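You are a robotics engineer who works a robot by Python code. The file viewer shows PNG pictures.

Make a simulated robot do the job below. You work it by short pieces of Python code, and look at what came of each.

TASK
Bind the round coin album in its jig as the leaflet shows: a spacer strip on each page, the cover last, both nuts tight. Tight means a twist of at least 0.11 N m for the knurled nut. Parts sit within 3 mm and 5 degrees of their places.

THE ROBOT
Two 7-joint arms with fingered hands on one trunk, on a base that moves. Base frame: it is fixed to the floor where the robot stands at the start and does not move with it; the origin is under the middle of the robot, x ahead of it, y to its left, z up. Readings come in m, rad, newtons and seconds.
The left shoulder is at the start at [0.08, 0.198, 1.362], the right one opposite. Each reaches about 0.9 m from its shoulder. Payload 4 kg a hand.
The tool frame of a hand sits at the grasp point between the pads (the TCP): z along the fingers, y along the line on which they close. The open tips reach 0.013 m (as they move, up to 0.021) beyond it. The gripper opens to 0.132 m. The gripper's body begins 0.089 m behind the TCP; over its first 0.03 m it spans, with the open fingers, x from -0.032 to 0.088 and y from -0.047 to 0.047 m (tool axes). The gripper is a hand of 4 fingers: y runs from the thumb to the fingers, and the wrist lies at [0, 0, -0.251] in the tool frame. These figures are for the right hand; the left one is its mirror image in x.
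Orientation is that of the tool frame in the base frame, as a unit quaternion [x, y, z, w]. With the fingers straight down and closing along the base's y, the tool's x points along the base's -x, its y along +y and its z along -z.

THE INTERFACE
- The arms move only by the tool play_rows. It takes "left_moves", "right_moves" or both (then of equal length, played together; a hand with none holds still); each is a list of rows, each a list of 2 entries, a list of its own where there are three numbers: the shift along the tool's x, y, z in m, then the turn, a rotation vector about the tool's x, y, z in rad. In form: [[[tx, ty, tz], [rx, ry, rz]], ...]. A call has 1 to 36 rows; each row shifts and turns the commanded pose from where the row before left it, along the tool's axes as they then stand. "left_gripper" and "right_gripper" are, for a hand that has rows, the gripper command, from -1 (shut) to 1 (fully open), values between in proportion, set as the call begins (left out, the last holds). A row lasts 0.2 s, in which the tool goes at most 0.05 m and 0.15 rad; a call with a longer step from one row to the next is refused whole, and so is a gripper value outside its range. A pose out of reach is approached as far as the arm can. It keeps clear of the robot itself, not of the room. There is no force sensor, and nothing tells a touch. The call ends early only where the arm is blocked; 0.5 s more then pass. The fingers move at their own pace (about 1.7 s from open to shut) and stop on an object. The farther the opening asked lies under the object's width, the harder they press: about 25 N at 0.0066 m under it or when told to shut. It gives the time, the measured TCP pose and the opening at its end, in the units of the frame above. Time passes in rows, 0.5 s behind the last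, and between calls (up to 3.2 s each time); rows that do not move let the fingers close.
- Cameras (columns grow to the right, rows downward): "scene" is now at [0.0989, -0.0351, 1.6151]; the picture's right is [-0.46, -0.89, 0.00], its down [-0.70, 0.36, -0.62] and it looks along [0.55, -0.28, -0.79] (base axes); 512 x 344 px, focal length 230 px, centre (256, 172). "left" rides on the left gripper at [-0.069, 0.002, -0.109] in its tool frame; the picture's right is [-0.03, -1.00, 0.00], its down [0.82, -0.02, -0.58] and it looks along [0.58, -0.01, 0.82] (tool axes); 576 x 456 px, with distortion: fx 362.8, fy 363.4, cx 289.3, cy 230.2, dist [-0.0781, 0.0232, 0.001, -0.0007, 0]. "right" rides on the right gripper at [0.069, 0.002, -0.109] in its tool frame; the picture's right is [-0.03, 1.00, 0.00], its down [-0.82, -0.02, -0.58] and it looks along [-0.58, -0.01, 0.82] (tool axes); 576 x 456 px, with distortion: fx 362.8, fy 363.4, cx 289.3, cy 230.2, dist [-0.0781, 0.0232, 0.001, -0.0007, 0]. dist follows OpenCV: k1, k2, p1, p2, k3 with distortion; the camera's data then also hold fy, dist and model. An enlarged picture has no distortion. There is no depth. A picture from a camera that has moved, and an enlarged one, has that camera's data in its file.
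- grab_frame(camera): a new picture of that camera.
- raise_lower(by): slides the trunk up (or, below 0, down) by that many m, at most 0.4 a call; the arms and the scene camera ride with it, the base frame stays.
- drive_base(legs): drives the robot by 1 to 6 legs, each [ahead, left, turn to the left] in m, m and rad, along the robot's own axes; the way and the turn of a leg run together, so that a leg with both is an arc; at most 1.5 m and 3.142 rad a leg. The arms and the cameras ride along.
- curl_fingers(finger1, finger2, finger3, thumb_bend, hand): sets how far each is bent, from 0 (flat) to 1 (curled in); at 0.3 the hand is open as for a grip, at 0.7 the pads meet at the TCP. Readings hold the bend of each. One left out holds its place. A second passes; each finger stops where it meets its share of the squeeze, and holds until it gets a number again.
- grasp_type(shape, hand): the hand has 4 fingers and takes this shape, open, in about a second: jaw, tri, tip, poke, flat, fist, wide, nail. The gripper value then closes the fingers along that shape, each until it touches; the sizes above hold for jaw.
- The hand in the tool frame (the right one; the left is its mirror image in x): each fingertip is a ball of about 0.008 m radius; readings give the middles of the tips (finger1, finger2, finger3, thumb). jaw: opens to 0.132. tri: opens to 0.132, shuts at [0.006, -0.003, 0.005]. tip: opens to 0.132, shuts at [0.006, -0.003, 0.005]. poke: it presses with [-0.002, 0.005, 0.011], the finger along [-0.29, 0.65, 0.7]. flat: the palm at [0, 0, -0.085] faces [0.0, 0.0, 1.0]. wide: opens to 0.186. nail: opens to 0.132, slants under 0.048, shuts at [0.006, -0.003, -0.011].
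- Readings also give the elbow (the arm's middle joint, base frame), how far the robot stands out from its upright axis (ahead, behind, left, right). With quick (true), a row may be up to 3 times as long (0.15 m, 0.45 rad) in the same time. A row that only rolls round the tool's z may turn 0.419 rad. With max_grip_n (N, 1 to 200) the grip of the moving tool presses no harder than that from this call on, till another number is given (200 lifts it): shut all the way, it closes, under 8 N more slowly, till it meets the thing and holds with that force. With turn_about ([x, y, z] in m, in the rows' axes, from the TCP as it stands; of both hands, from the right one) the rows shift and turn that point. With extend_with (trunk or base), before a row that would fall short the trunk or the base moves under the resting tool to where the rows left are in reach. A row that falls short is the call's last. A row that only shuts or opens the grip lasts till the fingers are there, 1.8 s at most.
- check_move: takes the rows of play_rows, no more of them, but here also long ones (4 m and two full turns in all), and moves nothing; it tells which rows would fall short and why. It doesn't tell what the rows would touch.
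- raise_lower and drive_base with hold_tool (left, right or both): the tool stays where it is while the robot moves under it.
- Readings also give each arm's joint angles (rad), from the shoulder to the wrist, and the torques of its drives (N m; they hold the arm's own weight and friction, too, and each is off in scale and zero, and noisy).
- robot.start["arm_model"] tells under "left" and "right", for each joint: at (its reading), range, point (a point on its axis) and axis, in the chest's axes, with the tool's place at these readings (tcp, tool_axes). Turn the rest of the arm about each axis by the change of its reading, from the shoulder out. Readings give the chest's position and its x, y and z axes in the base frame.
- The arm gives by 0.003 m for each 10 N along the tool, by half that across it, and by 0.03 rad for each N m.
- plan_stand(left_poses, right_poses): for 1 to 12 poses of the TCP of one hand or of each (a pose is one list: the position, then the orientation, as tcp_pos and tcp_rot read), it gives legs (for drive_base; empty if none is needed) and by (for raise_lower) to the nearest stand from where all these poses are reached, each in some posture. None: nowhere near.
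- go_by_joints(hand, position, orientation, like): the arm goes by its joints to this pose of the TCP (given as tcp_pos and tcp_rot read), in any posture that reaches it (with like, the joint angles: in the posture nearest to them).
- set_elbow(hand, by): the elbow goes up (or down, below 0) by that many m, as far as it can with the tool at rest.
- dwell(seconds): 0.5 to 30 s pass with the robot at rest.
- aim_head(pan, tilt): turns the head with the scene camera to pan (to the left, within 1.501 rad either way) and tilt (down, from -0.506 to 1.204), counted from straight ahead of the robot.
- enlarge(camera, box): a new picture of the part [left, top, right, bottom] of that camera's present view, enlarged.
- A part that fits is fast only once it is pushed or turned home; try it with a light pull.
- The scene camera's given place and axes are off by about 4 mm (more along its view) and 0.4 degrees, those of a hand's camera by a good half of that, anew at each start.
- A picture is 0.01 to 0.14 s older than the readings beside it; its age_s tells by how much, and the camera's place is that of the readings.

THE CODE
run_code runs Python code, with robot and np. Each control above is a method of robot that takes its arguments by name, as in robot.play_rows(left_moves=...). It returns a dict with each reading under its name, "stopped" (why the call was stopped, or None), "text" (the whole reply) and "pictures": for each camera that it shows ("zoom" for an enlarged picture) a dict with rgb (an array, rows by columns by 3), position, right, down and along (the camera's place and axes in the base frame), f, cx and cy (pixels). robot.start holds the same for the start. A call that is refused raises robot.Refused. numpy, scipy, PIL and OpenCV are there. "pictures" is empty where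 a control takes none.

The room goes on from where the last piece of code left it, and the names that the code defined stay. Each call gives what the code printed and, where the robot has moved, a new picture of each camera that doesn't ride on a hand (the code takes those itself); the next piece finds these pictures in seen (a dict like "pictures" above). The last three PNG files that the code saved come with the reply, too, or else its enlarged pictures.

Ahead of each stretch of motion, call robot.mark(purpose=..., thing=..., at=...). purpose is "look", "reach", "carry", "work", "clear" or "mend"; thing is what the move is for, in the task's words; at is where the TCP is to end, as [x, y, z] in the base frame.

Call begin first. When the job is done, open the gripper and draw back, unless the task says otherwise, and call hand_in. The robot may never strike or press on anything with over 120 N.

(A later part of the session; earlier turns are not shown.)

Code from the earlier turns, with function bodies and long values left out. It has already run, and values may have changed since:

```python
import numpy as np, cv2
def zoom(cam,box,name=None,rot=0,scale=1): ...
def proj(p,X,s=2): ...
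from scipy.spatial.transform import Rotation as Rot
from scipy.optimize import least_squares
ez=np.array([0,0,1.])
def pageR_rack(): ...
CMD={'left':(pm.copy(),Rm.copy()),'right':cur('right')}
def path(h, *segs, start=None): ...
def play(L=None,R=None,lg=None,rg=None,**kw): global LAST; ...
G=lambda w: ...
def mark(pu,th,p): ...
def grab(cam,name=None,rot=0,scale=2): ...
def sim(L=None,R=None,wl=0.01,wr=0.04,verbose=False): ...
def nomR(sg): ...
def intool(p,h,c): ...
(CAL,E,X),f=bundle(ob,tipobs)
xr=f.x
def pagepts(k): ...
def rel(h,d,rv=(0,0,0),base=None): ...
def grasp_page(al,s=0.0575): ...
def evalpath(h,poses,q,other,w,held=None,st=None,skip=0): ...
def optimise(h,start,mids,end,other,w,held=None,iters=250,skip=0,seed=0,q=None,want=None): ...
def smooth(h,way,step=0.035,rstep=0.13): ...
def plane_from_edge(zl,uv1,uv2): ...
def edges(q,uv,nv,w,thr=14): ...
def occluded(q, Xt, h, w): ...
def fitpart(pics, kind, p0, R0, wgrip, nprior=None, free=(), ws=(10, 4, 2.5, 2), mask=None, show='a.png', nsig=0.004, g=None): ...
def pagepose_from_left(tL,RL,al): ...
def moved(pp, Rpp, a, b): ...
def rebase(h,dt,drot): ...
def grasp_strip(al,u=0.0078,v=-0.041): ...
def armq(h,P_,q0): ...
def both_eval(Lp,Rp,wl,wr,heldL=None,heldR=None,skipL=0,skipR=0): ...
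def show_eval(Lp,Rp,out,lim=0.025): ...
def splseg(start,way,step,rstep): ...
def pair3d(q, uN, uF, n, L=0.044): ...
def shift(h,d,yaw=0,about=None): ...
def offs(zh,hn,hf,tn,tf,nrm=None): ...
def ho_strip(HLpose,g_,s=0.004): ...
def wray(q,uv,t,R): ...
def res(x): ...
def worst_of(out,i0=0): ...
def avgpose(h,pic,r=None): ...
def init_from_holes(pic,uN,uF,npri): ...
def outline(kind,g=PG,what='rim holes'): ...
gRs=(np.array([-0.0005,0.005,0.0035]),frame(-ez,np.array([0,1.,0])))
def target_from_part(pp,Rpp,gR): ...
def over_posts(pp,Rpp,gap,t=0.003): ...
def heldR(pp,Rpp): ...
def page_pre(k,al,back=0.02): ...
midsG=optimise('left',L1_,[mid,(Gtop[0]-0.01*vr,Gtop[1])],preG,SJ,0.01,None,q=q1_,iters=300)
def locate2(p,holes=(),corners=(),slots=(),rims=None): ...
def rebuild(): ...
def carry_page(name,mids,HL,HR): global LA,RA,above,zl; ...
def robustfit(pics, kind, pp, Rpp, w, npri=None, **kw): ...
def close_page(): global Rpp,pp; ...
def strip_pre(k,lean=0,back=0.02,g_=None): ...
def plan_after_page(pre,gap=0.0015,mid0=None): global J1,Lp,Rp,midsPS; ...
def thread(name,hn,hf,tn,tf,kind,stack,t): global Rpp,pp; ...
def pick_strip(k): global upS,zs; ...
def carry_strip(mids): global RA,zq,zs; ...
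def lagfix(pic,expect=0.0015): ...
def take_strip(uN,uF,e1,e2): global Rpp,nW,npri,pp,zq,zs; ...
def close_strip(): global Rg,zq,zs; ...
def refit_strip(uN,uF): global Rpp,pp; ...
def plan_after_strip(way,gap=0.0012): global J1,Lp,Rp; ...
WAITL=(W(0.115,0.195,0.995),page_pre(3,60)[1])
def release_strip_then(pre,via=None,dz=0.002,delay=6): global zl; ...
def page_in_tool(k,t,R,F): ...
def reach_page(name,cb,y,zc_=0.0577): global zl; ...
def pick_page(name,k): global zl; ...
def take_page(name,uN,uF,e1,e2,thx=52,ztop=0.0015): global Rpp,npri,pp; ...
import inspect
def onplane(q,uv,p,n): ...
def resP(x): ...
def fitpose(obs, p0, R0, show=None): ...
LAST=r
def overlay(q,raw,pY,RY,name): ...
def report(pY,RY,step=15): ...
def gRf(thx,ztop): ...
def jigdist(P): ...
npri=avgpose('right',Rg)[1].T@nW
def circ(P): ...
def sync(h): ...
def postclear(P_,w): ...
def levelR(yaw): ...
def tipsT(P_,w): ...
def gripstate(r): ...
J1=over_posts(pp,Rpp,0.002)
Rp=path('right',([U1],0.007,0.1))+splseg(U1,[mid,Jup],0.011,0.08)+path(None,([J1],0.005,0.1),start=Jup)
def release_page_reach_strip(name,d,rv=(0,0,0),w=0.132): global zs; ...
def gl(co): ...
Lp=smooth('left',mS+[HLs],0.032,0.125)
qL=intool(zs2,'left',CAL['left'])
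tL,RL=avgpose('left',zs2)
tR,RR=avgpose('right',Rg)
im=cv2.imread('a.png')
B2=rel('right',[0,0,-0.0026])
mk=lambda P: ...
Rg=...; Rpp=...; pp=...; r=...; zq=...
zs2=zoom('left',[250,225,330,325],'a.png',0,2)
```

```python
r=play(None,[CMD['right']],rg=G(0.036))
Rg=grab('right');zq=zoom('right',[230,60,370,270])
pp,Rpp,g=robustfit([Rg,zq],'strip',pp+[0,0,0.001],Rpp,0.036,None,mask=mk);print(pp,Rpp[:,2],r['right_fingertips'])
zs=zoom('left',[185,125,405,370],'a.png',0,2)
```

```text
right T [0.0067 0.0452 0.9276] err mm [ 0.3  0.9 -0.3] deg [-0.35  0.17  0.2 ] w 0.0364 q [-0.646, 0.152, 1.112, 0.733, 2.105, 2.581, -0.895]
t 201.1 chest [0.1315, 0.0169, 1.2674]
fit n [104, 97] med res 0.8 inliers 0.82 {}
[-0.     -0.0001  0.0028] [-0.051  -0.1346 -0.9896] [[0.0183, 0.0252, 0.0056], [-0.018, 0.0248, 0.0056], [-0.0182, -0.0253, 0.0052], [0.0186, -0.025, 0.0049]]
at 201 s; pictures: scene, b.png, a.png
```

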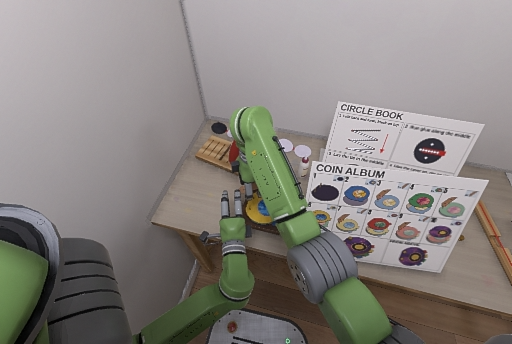

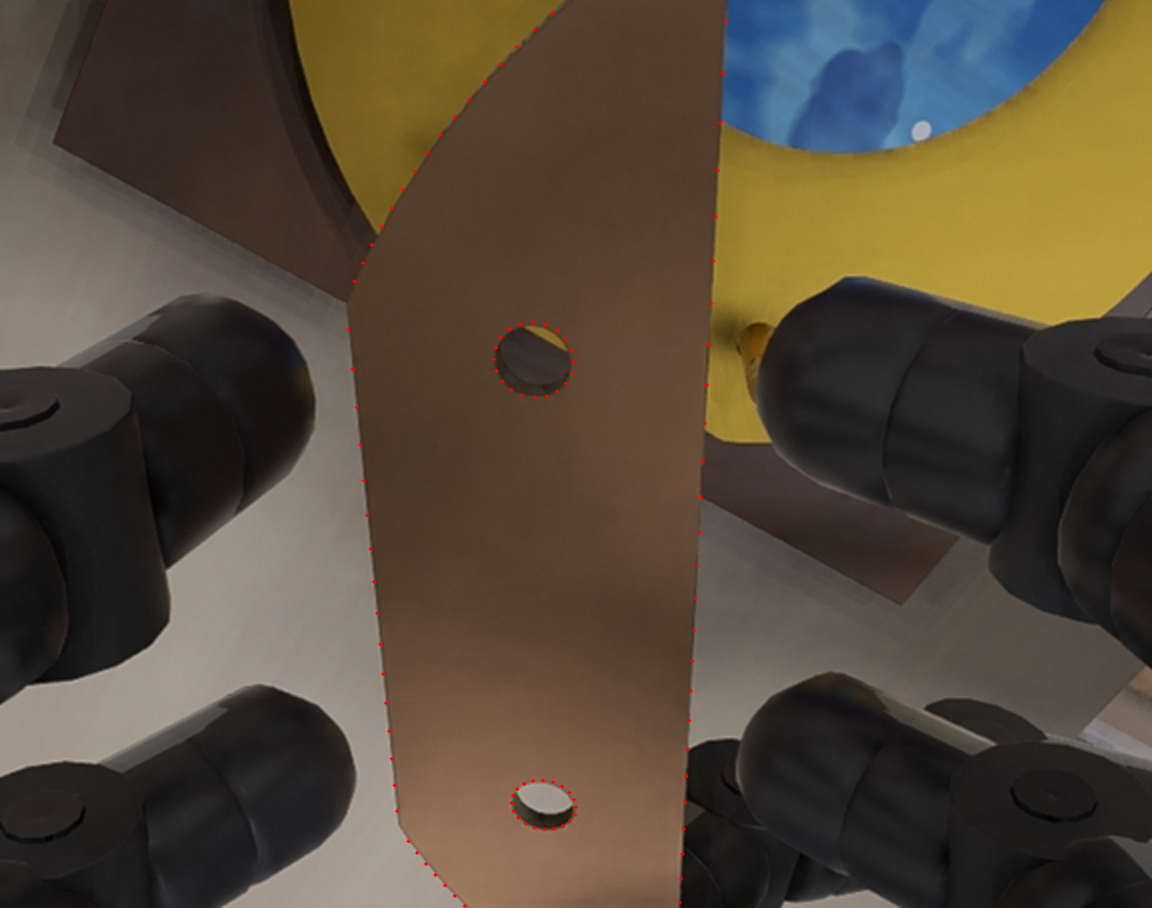

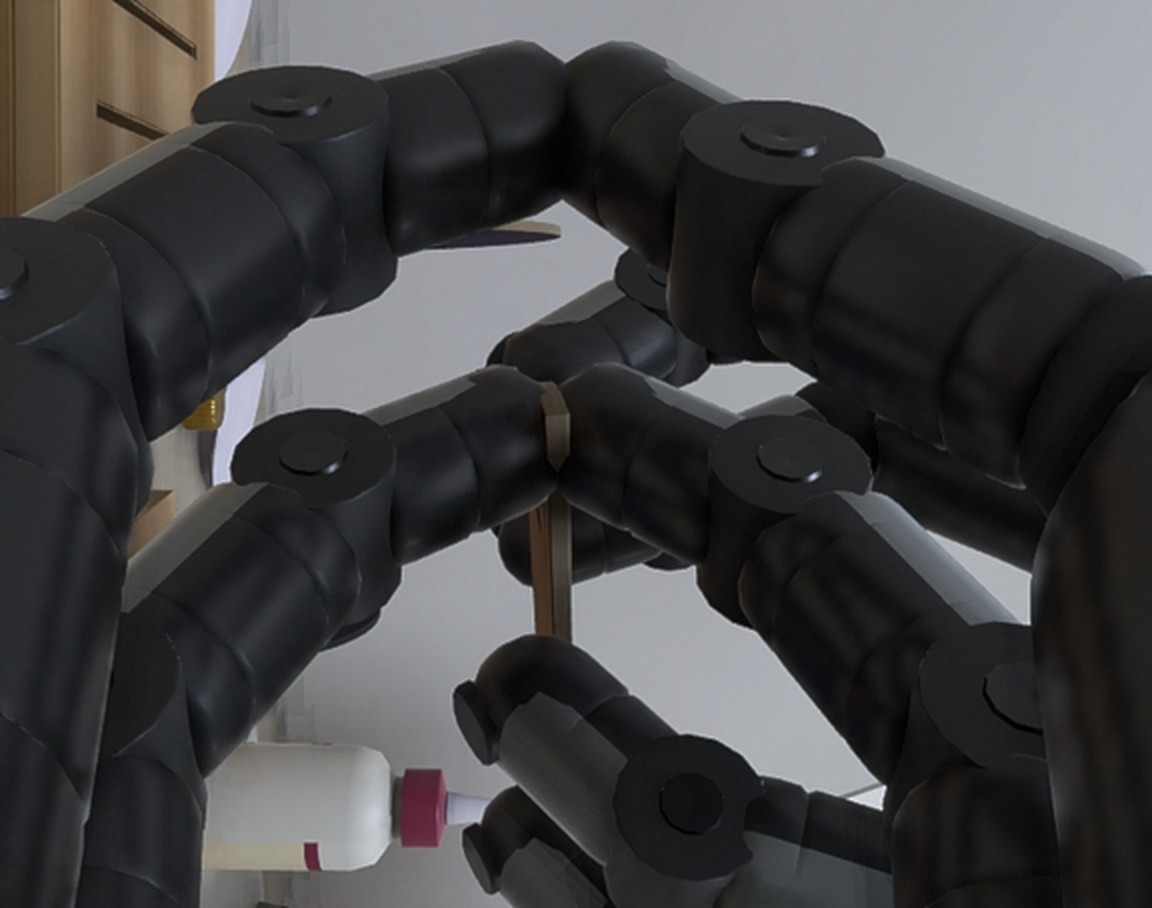

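```python
zs2=zoom('left',[250,225,330,325],'a.png',0,2)
```

```text
at 201 s; pictures: a.png
```

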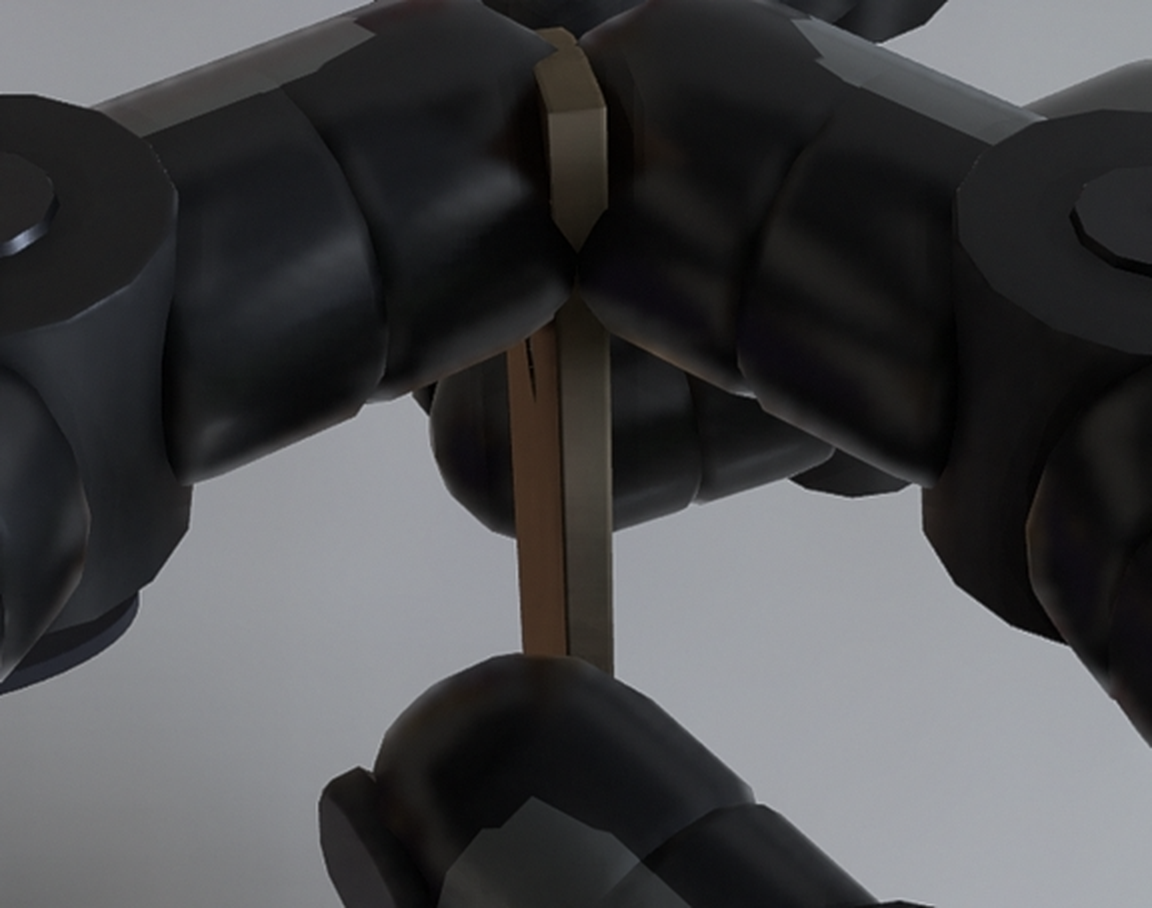

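```python
qL=intool(zs2,'left',CAL['left']);tL,RL=avgpose('left',zs2);tR,RR=avgpose('right',Rg)
oL=RL.T@(tR+RR@pp-tL);RsL=RL.T@RR@Rpp
def lineres(A_,B_,uv):
    a,b=proj(qL,np.array([A_,B_]),2);t=(b-a)/np.linalg.norm(b-a);return (np.array(uv)-a)@[-t[1],t[0]]
def rs(x):
    R_=RsL@Rot.from_rotvec([x[1],x[2],0]).as_matrix();o_=oL+RsL[:,2]*x[0]
    P_=lambda u,v:o_+R_@[u,v,-0.0023]
    return [lineres(P_(0.013,-0.05),P_(0.013,0.05),uv) for uv in[(547,112),(558,400),(567,655)]]+[lineres(P_(-0.014,-0.026),P_(-0.014,0.026),uv) for uv in[(511,420),(523,655)]]
f=least_squares(rs,np.zeros(3),x_scale=[0.001,0.01,0.01]);print(f.x,f.fun)
nW=RL@RsL@Rot.from_rotvec([f.x[1],f.x[2],0]).as_matrix()@ez;npri=RR.T@nW;print('n in right tool',npri,'world',nW)
pp,Rpp,g=fitpart([Rg,zq],'strip',pp,Rpp,0.036,npri,ws=(3,2),mask=mk,show=None,nsig=0.01);print(pp,Rpp[:,2])
Bn=target_from_part(pp,Rpp,(np.array([-0.0005,0.001,0.0037]),gRs[1]));print(CMD['right'][1].T@(Bn[0]-CMD['right'][0]),np.degrees(Rot.from_matrix(CMD['right'][1].T@Bn[1]).as_rotvec()))
sim(None,path('right',([Bn],0.01,0.05)),wl=0.002,wr=0.036)
```

```text
[ 0.0011  0.0031 -0.0357] [ 0.246  -0.2745  0.0037 -0.27    0.2948]
n in right tool [-0.0537 -0.1698 -0.984 ] world [0.1303 0.07   0.989 ]
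fit n [104, 97] med res 0.8 inliers 0.83 {}
[ 0.     -0.0002  0.0027] [-0.0525 -0.1439 -0.9882]
[ 0.0008 -0.0012 -0.001 ] [-8.2662  3.0416  0.3319]
clear {'arms': (0.014, 1), 'Rcol': (0.052, 0)}
q {'left': array([-0.777, -0.593,  0.129,  2.025, -1.222, -1.269, -1.21 ]), 'right': array([-0.656 ,  0.3215,  1.0918,  0.4739,  1.9967,  2.6756, -0.9668])}
4 rows; every row is in reach
at 201 s; pictures: scene
```

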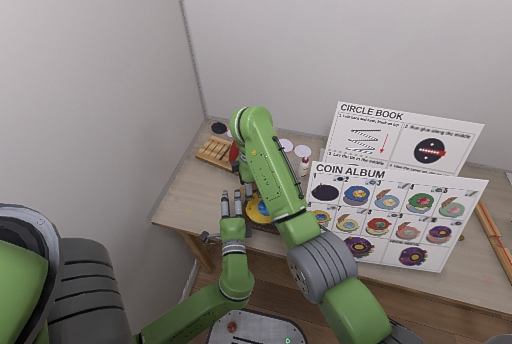

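```python
s0=CMD['right'];mark('mend','spacer strip',Bn[0])
r=play(None,path('right',([Bn],0.01,0.05)))
Rg=grab('right');zq=zoom('right',[230,60,370,270])
pp,Rpp=moved(pp,Rpp,s0,Bn);npri=avgpose('right',Rg)[1].T@nW
pp,Rpp,g=robustfit([Rg,zq],'strip',pp,Rpp,0.036,npri,mask=mk,nsig=0.01);print(pp,Rpp[:,2],npri,r['right_fingertips'])
zs2=zoom('left',[250,225,330,325],'a.png',0,2)
```

```text
right T [0.0076 0.0442 0.9295] err mm [-0.4  0.3  0.6] deg [-0.17  0.06  0.13] w 0.0368 q [-0.658, 0.325, 1.122, 0.435, 2.007, 2.658, -0.951]
t 202.4 chest [0.1309, 0.0163, 1.2641]
fit n [103, 97] med res 0.73 inliers 0.78 {}
[-0.0011 -0.0011  0.0032] [ 0.0037 -0.0258 -0.9997] [-0.002  -0.0294 -0.9996] [[0.0183, 0.0252, 0.0056], [-0.0178, 0.0256, 0.0049], [-0.0184, -0.0257, 0.0053], [0.018, -0.0265, 0.0046]]
at 202 s; pictures: scene, b.png, a.png
```

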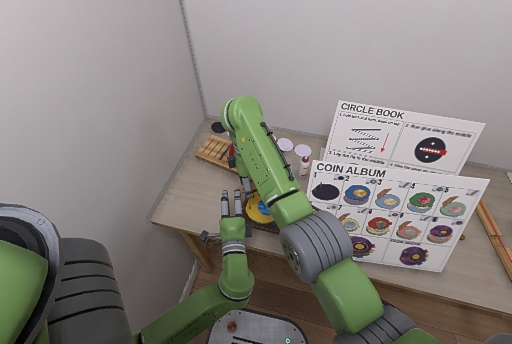

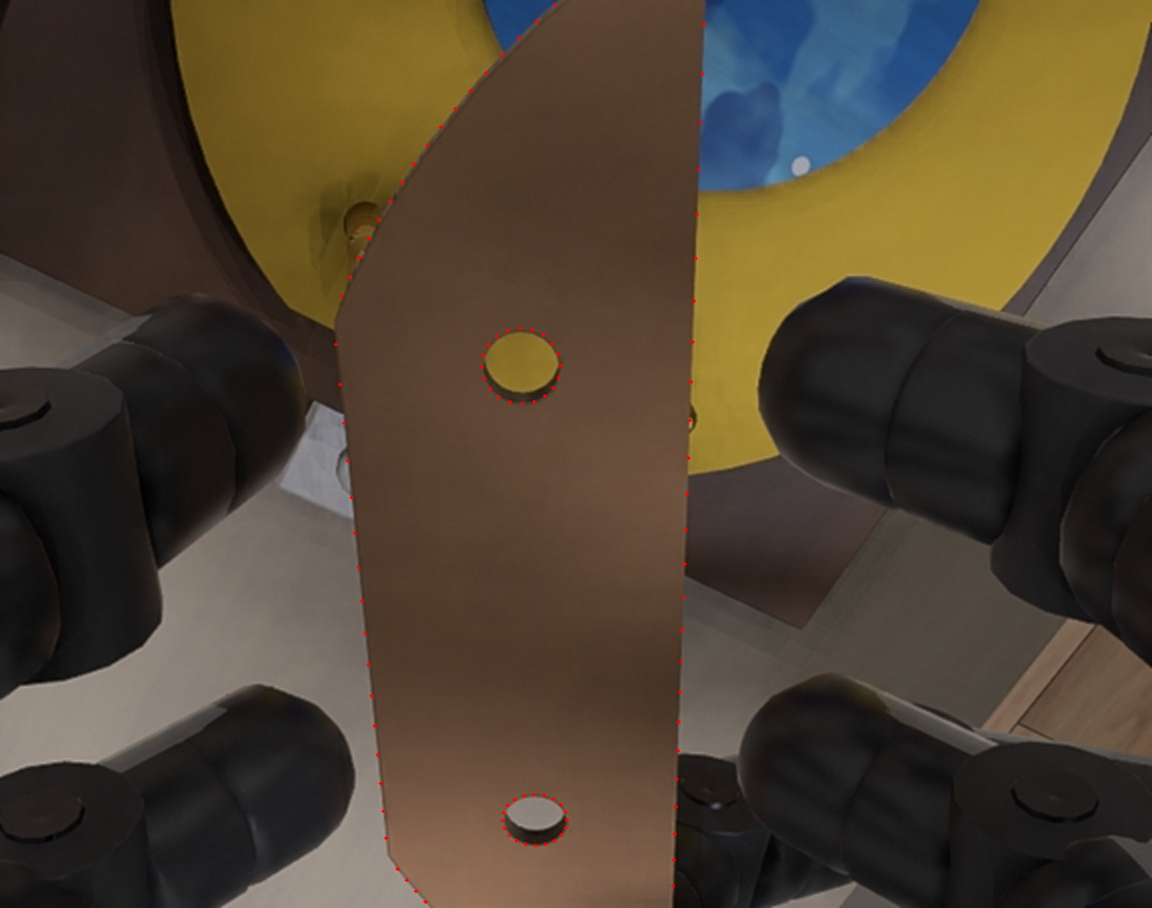

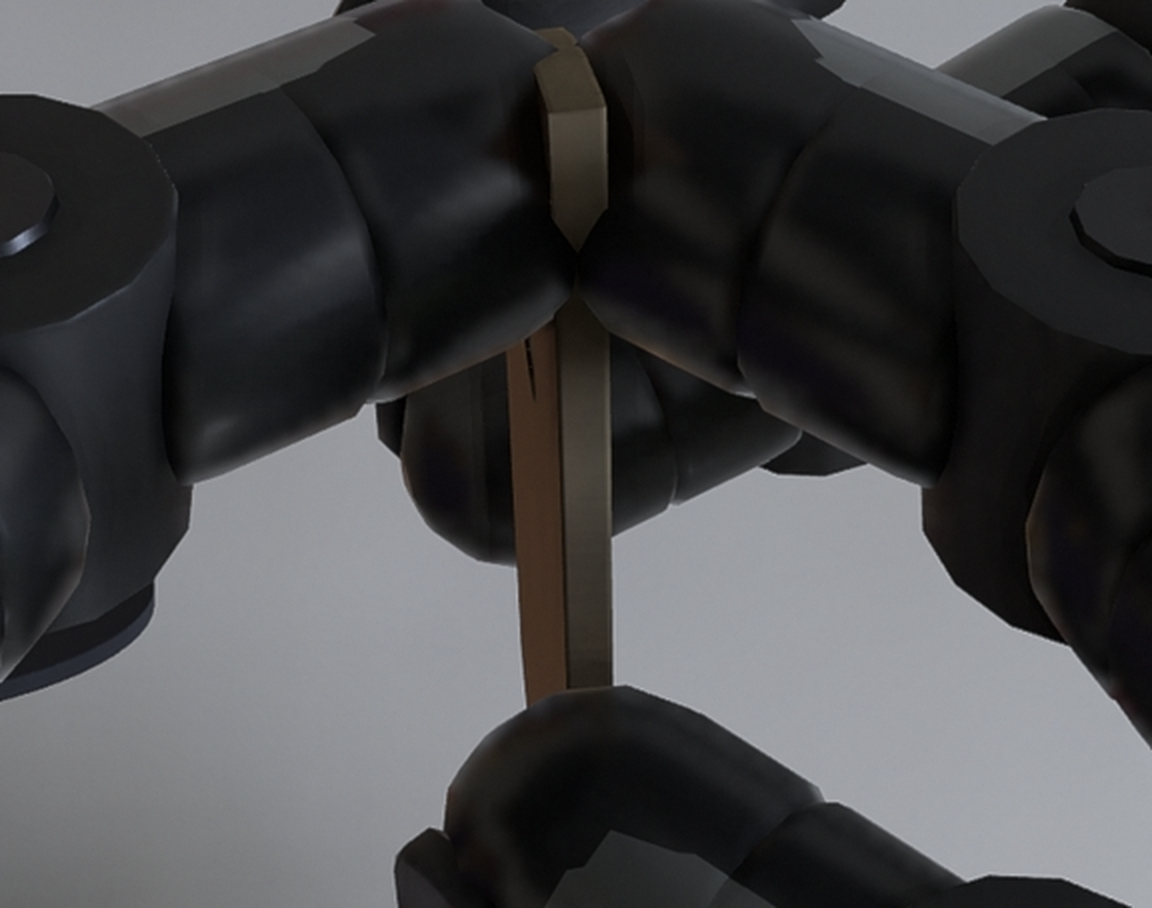

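```python
r=play(None,[CMD['right']],rg=-1,max_grip_n=5);print(r['right_fingertips'])
Rg=grab('right');zq=zoom('right',[230,60,370,270])
pp,Rpp,g=robustfit([Rg,zq],'strip',pp+[0,0.0008,-0.0005],Rpp,r['right_grip_width'],npri,mask=mk,nsig=0.02);print(pp,Rpp[:,2])
zs2=zoom('left',[250,225,330,325],'a.png',0,2)
plan_after_strip([midsG[0],WAITL],gap=0.002)
```

```text
right T [0.0081 0.0442 0.9295] err mm [0.  0.1 0.6] deg [-0.17  0.06  0.13] w 0.024 q [-0.658, 0.326, 1.115, 0.436, 2.009, 2.655, -0.949]
t 203.7 chest [0.1316, 0.017, 1.2665]
[[0.018, 0.02, 0.0048], [-0.0184, 0.0187, 0.0048], [-0.0179, -0.0203, 0.0048], [0.0179, -0.0188, 0.0053]]
fit n [81, 73] med res 0.74 inliers 0.8 {}
[-0.001   0.0006  0.0039] [ 0.0031  0.0127 -0.9999]
{'Larms': 0.026, 'Lcol': 0.026, 'Rjig': 0.011, 'Rhjig': 0.002, 'Rq6': 0.031}
[ 0.2409  0.0125  0.9155  1.4063  1.2153 -2.396  -0.9777] {'leaf': 0.268, 'wall': 0.075, 'table': 0.173, 'jig': 0.188, 'coin': 0.222, 'bottle': 0.273, 'pages': 0.082, 'rack': 0.14, 'arms': 0.081, 'col': 0.051, 'sing': np.float64(0.192), 'q6': np.float64(0.07)}
22 every row is in reach
at 204 s; pictures: scene, b.png, a.png
```

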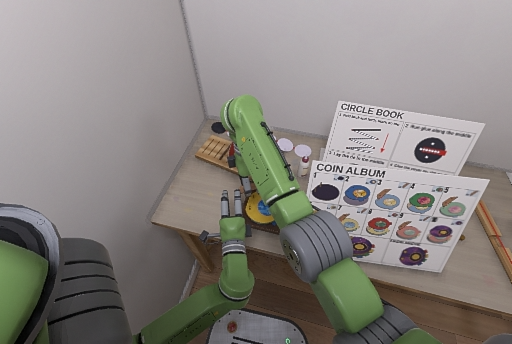

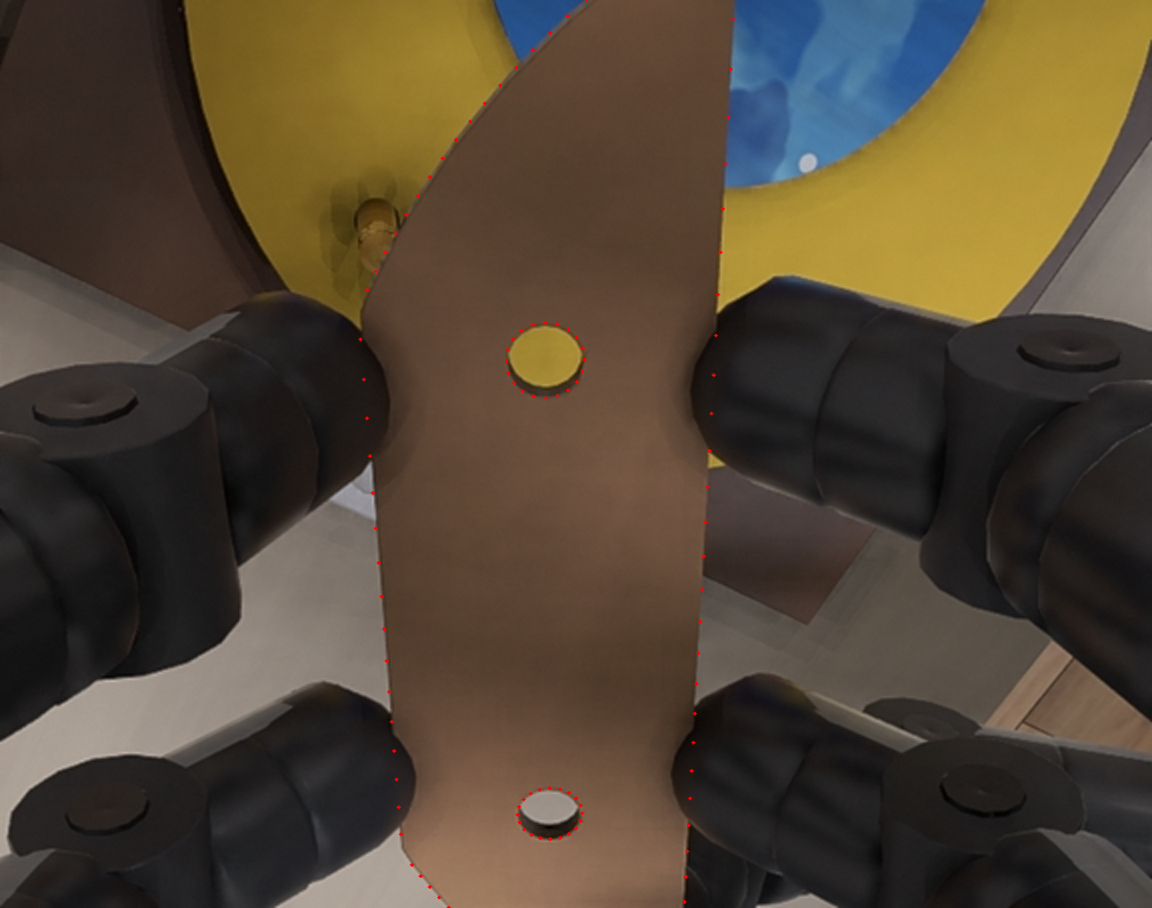

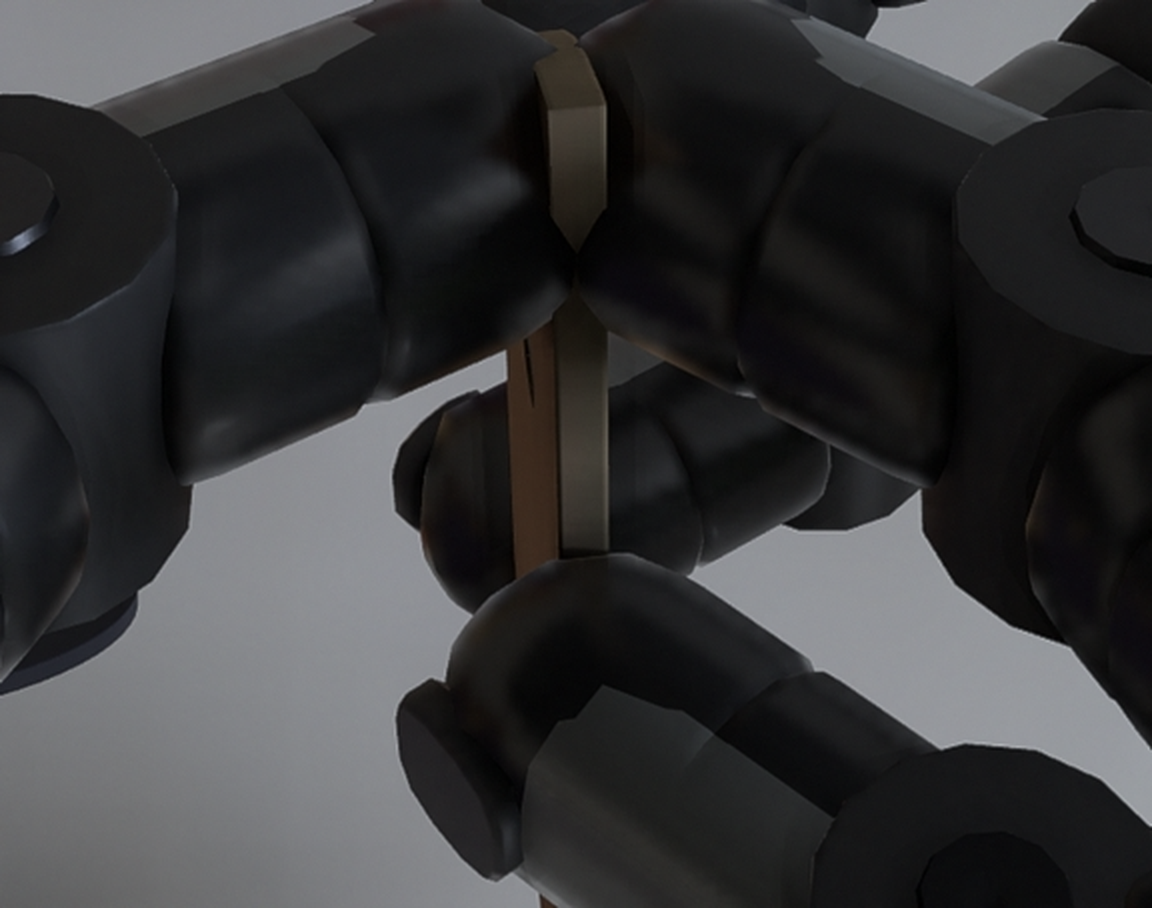

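```python
mark('carry','spacer strip',J1[0]);r=play(Lp,Rp,lg=G(0.010));print(r['right_fingertips'])
zh=zoom('right',[235,125,355,260],'c.png',0,2)
```

```text
left T [0.1157 0.1923 0.9939] err mm [-0.2 -2.8 -1.1] deg [0.08 0.04 0.05] w 0.0088 q [0.234, 0.026, 0.873, 1.436, 1.208, -2.395, -0.976]
right T [0.0026 0.0408 0.8624] err mm [ 1.6 -1.   1.1] deg [-0.12  0.31 -0.04] w 0.0246 q [-0.658, 0.094, 1.155, 0.529, 2.325, 2.243, -1.681]
t 209.7 chest [0.1335, 0.0172, 1.2713]
[[0.0177, 0.0202, 0.0037], [-0.0184, 0.0187, 0.0048], [-0.0179, -0.0203, 0.0048], [0.0179, -0.0188, 0.0053]]
at 210 s; pictures: scene, c.png
```

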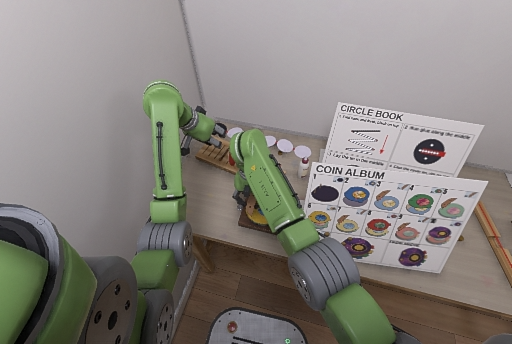

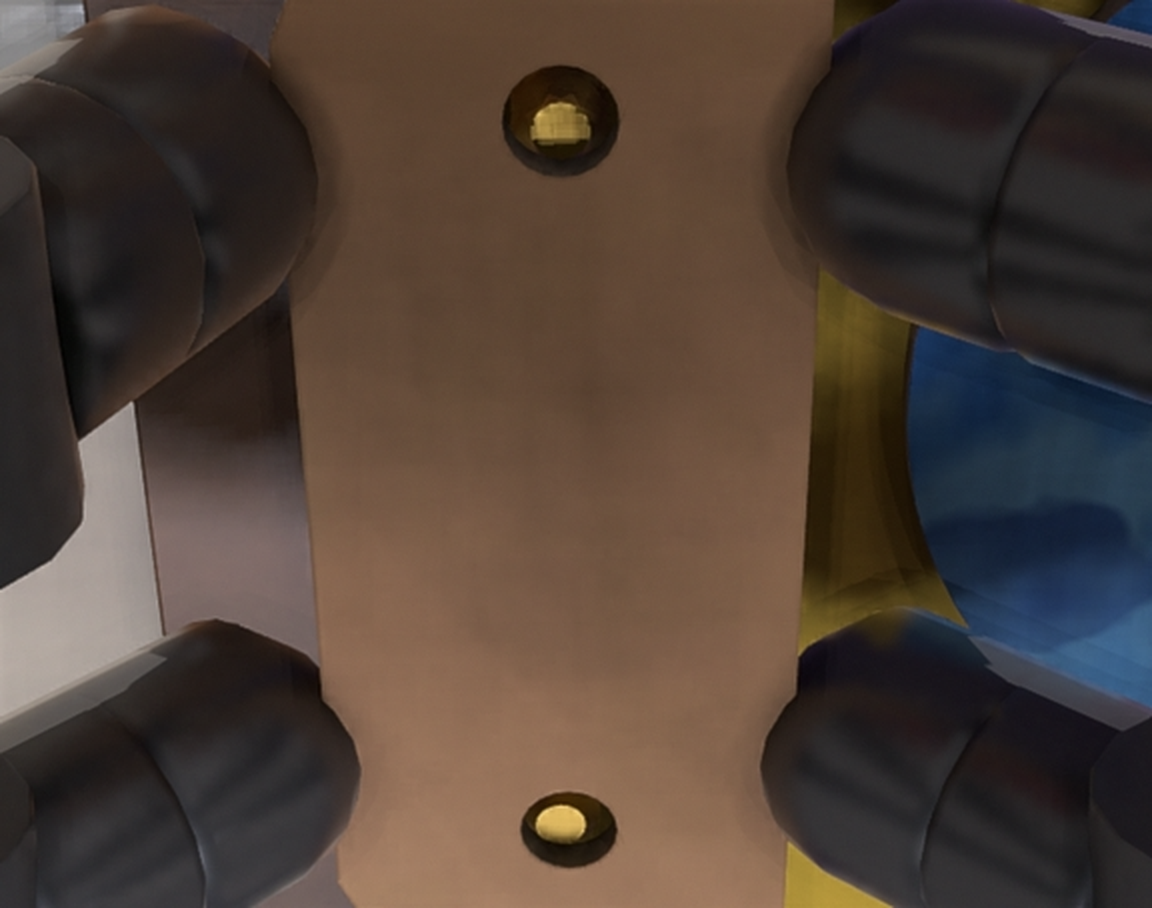

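```python
d,yaw,hc=offs(zh,(569,830),(561,121),(560,825),(561,127));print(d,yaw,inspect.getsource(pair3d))
```

```text
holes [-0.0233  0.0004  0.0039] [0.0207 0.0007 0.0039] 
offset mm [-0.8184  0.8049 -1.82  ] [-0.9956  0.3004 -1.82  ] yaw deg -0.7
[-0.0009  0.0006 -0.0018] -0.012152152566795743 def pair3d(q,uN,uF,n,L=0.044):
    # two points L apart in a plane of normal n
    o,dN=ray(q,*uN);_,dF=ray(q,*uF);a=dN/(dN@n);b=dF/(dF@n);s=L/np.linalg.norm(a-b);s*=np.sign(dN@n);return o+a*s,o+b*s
at 210 s; pictures: none, as the robot has not moved
```

```python
J2=shift('right',[d[0],d[1],-0.0012],yaw*0.7,hc);J3=(J2[0]-0.0025*ez,J2[1])
mark('carry','spacer strip',J3[0]);r=play(None,[J2,J3])
zh=zoom('right',[235,125,355,260],'c.png',0,2)
```

```text
right T [0.0012 0.0419 0.8561] err mm [ 1.5 -0.  -1.5] deg [-0.12  0.31  0.45] w 0.0246 q [-0.66, 0.093, 1.147, 0.534, 2.332, 2.232, -1.674]
t 210.4 chest [0.1332, 0.0171, 1.2713]
at 210 s; pictures: scene, c.png
```

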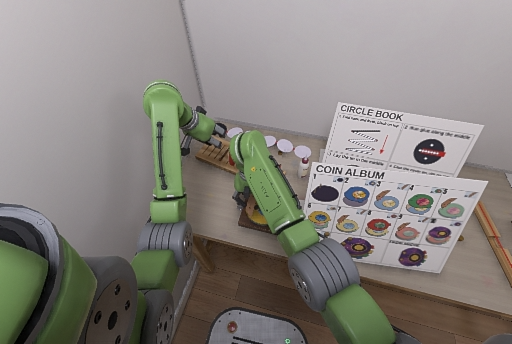

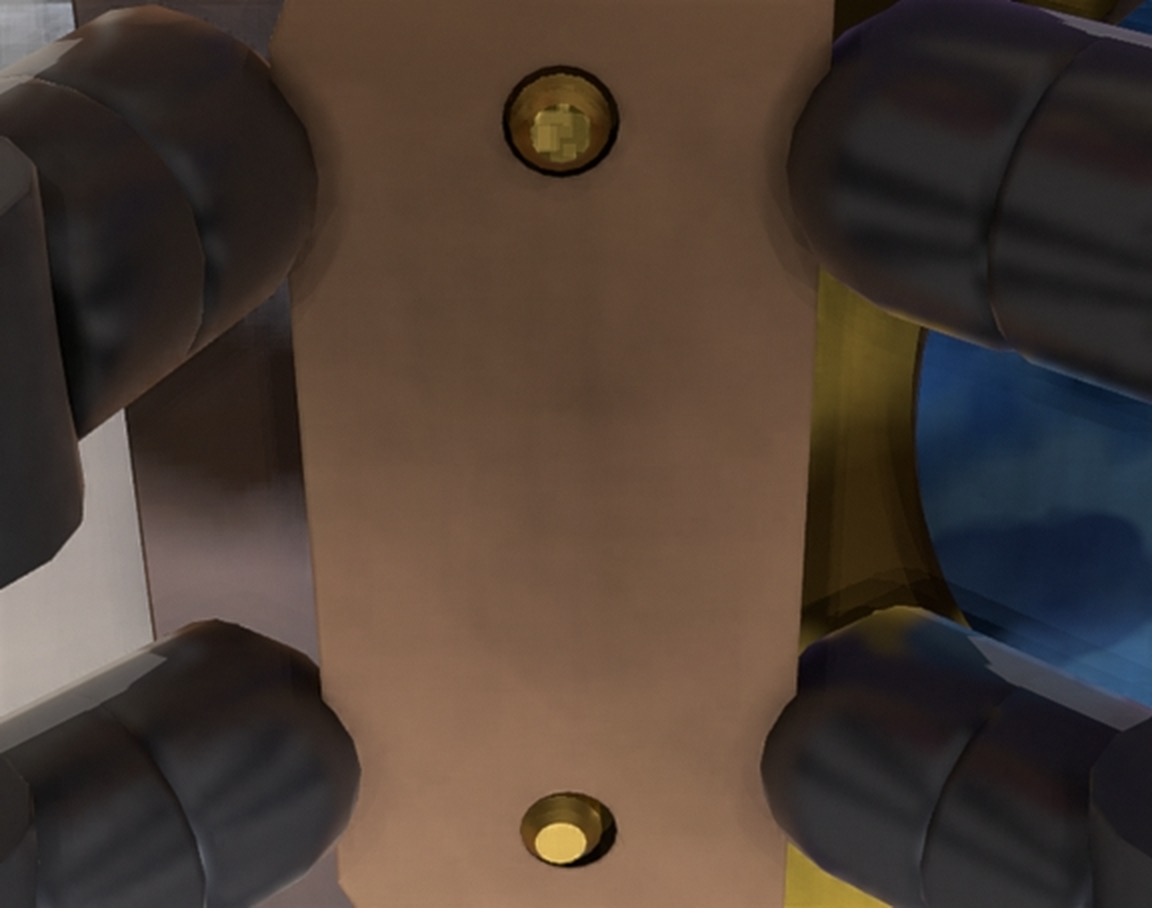

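```python
J4=shift('right',[0,0,-0.002]);mark('carry','spacer strip',J4[0]-0.0015*ez);r=play(None,[J4,(J4[0]-0.0015*ez,J4[1])])
release_strip_then(page_pre(3,62,0.028),dz=0.0)
```

```text
right T [0.0006 0.0401 0.8553] err mm [ 0.4 -1.5  1.2] deg [-0.12  0.31  0.45] w 0.0246 q [-0.658, 0.089, 1.141, 0.539, 2.337, 2.225, -1.669]
t 211.1 chest [0.1332, 0.0172, 1.2713]
{'Lpages': 0.018, 'Rjig': 0.034, 'Rq6': 0.038}
left T [0.1565 0.1606 0.9439] err mm [ 0.9 -3.4  1. ] deg [ 0.02 -0.09  0.02] w 0.0088 q [0.134, 0.112, 0.796, 1.285, 0.997, -2.173, -1.087]
right T [-0.0337 -0.0116  0.999 ] err mm [ 1.3 -0.  -1. ] deg [-0.07 -0.02  0.07] w 0.04 q [-0.717, -0.377, 1.682, 0.887, 1.841, 2.644, -2.007]
t 214.6 chest [0.1324, 0.0162, 1.2595]
at 215 s; pictures: scene, a.png, b.png, c.png
```

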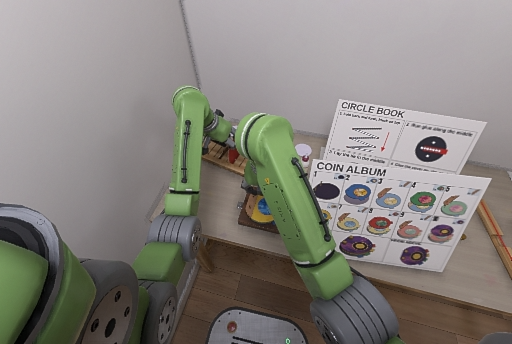

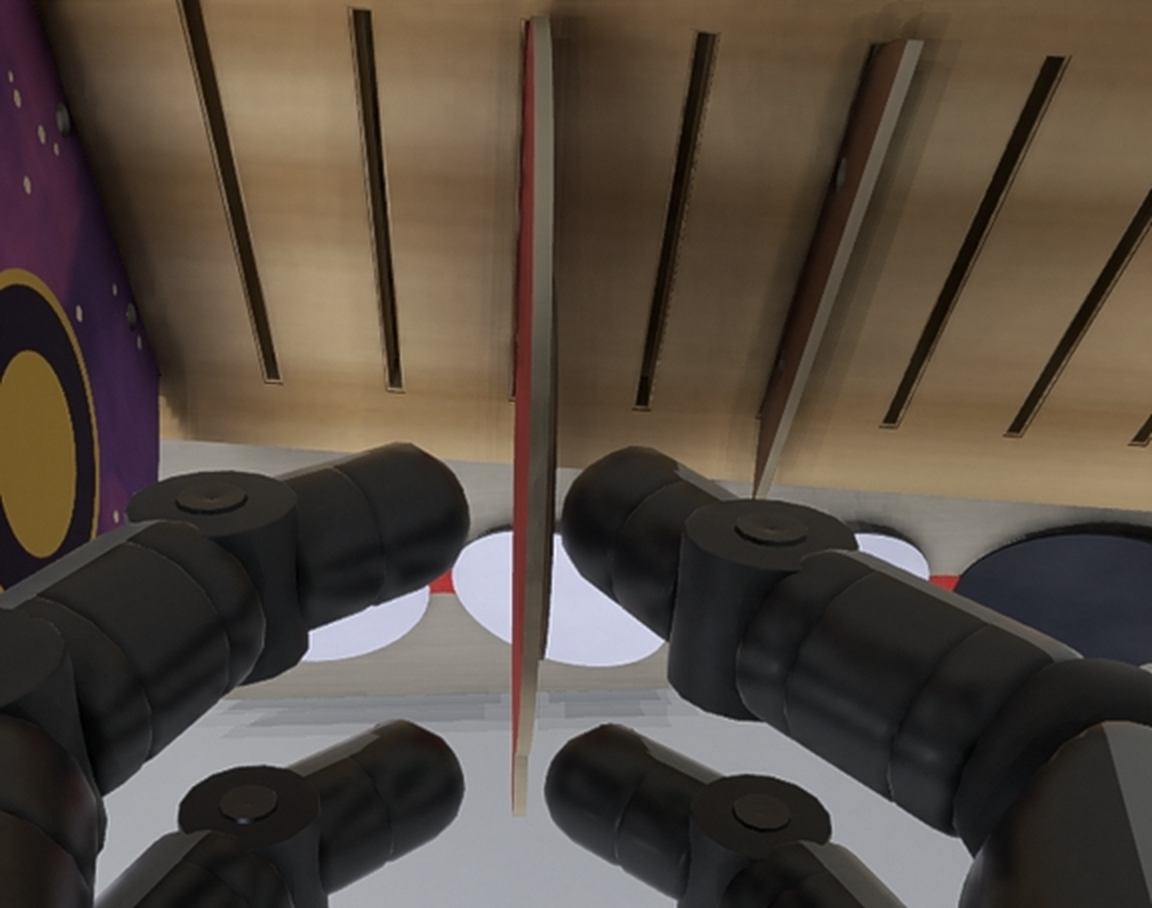

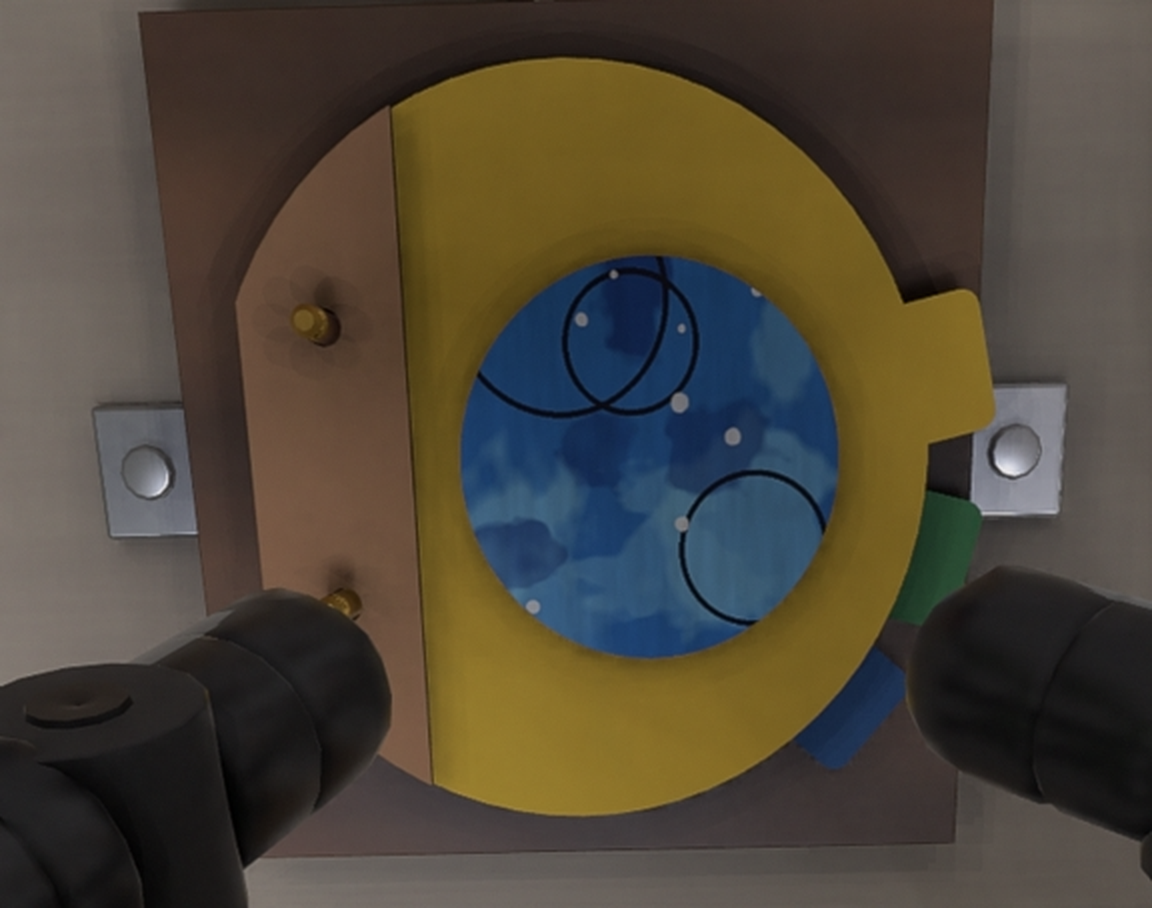

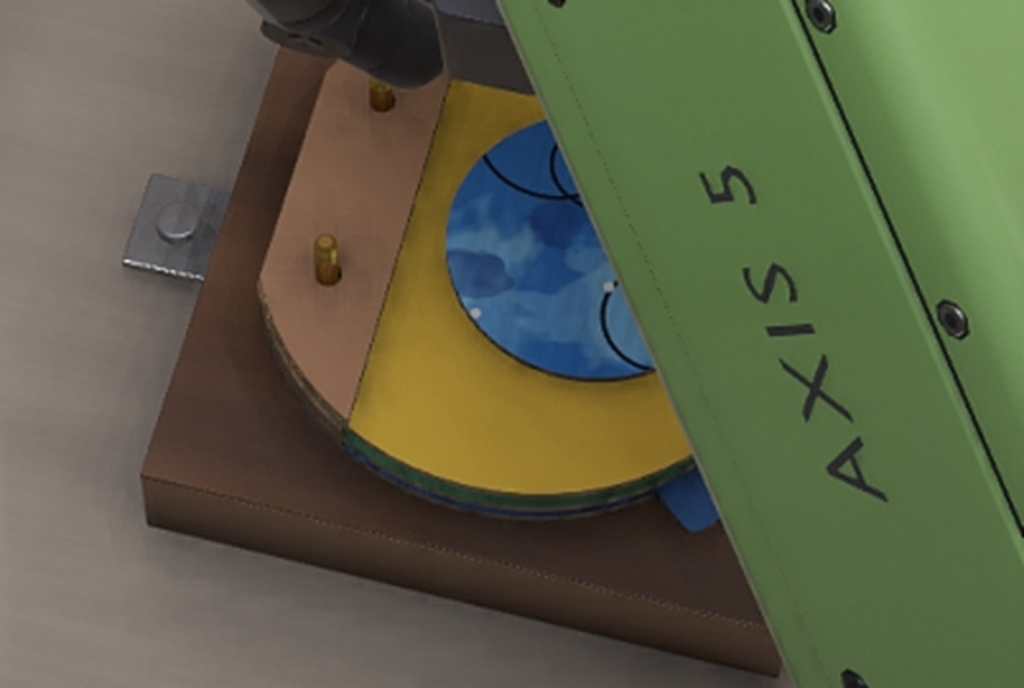

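```python
zr=zoom('scene',[205,115,265,175],'b.png',0,2)
zt_=zoom('left',[255,190,335,280],'c.png',0,2)
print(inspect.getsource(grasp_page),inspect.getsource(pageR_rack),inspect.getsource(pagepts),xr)
```

```text
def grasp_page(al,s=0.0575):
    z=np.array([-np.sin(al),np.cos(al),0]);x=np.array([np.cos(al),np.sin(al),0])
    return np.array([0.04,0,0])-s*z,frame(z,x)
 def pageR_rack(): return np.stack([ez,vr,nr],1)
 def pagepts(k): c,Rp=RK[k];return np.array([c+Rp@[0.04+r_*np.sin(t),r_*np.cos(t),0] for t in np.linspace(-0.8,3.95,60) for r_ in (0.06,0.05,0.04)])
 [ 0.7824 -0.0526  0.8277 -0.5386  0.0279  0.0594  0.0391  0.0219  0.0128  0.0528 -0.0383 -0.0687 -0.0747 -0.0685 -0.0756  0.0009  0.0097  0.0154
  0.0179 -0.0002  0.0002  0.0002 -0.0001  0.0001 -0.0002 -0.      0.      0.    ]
at 215 s; pictures: b.png, c.png
```

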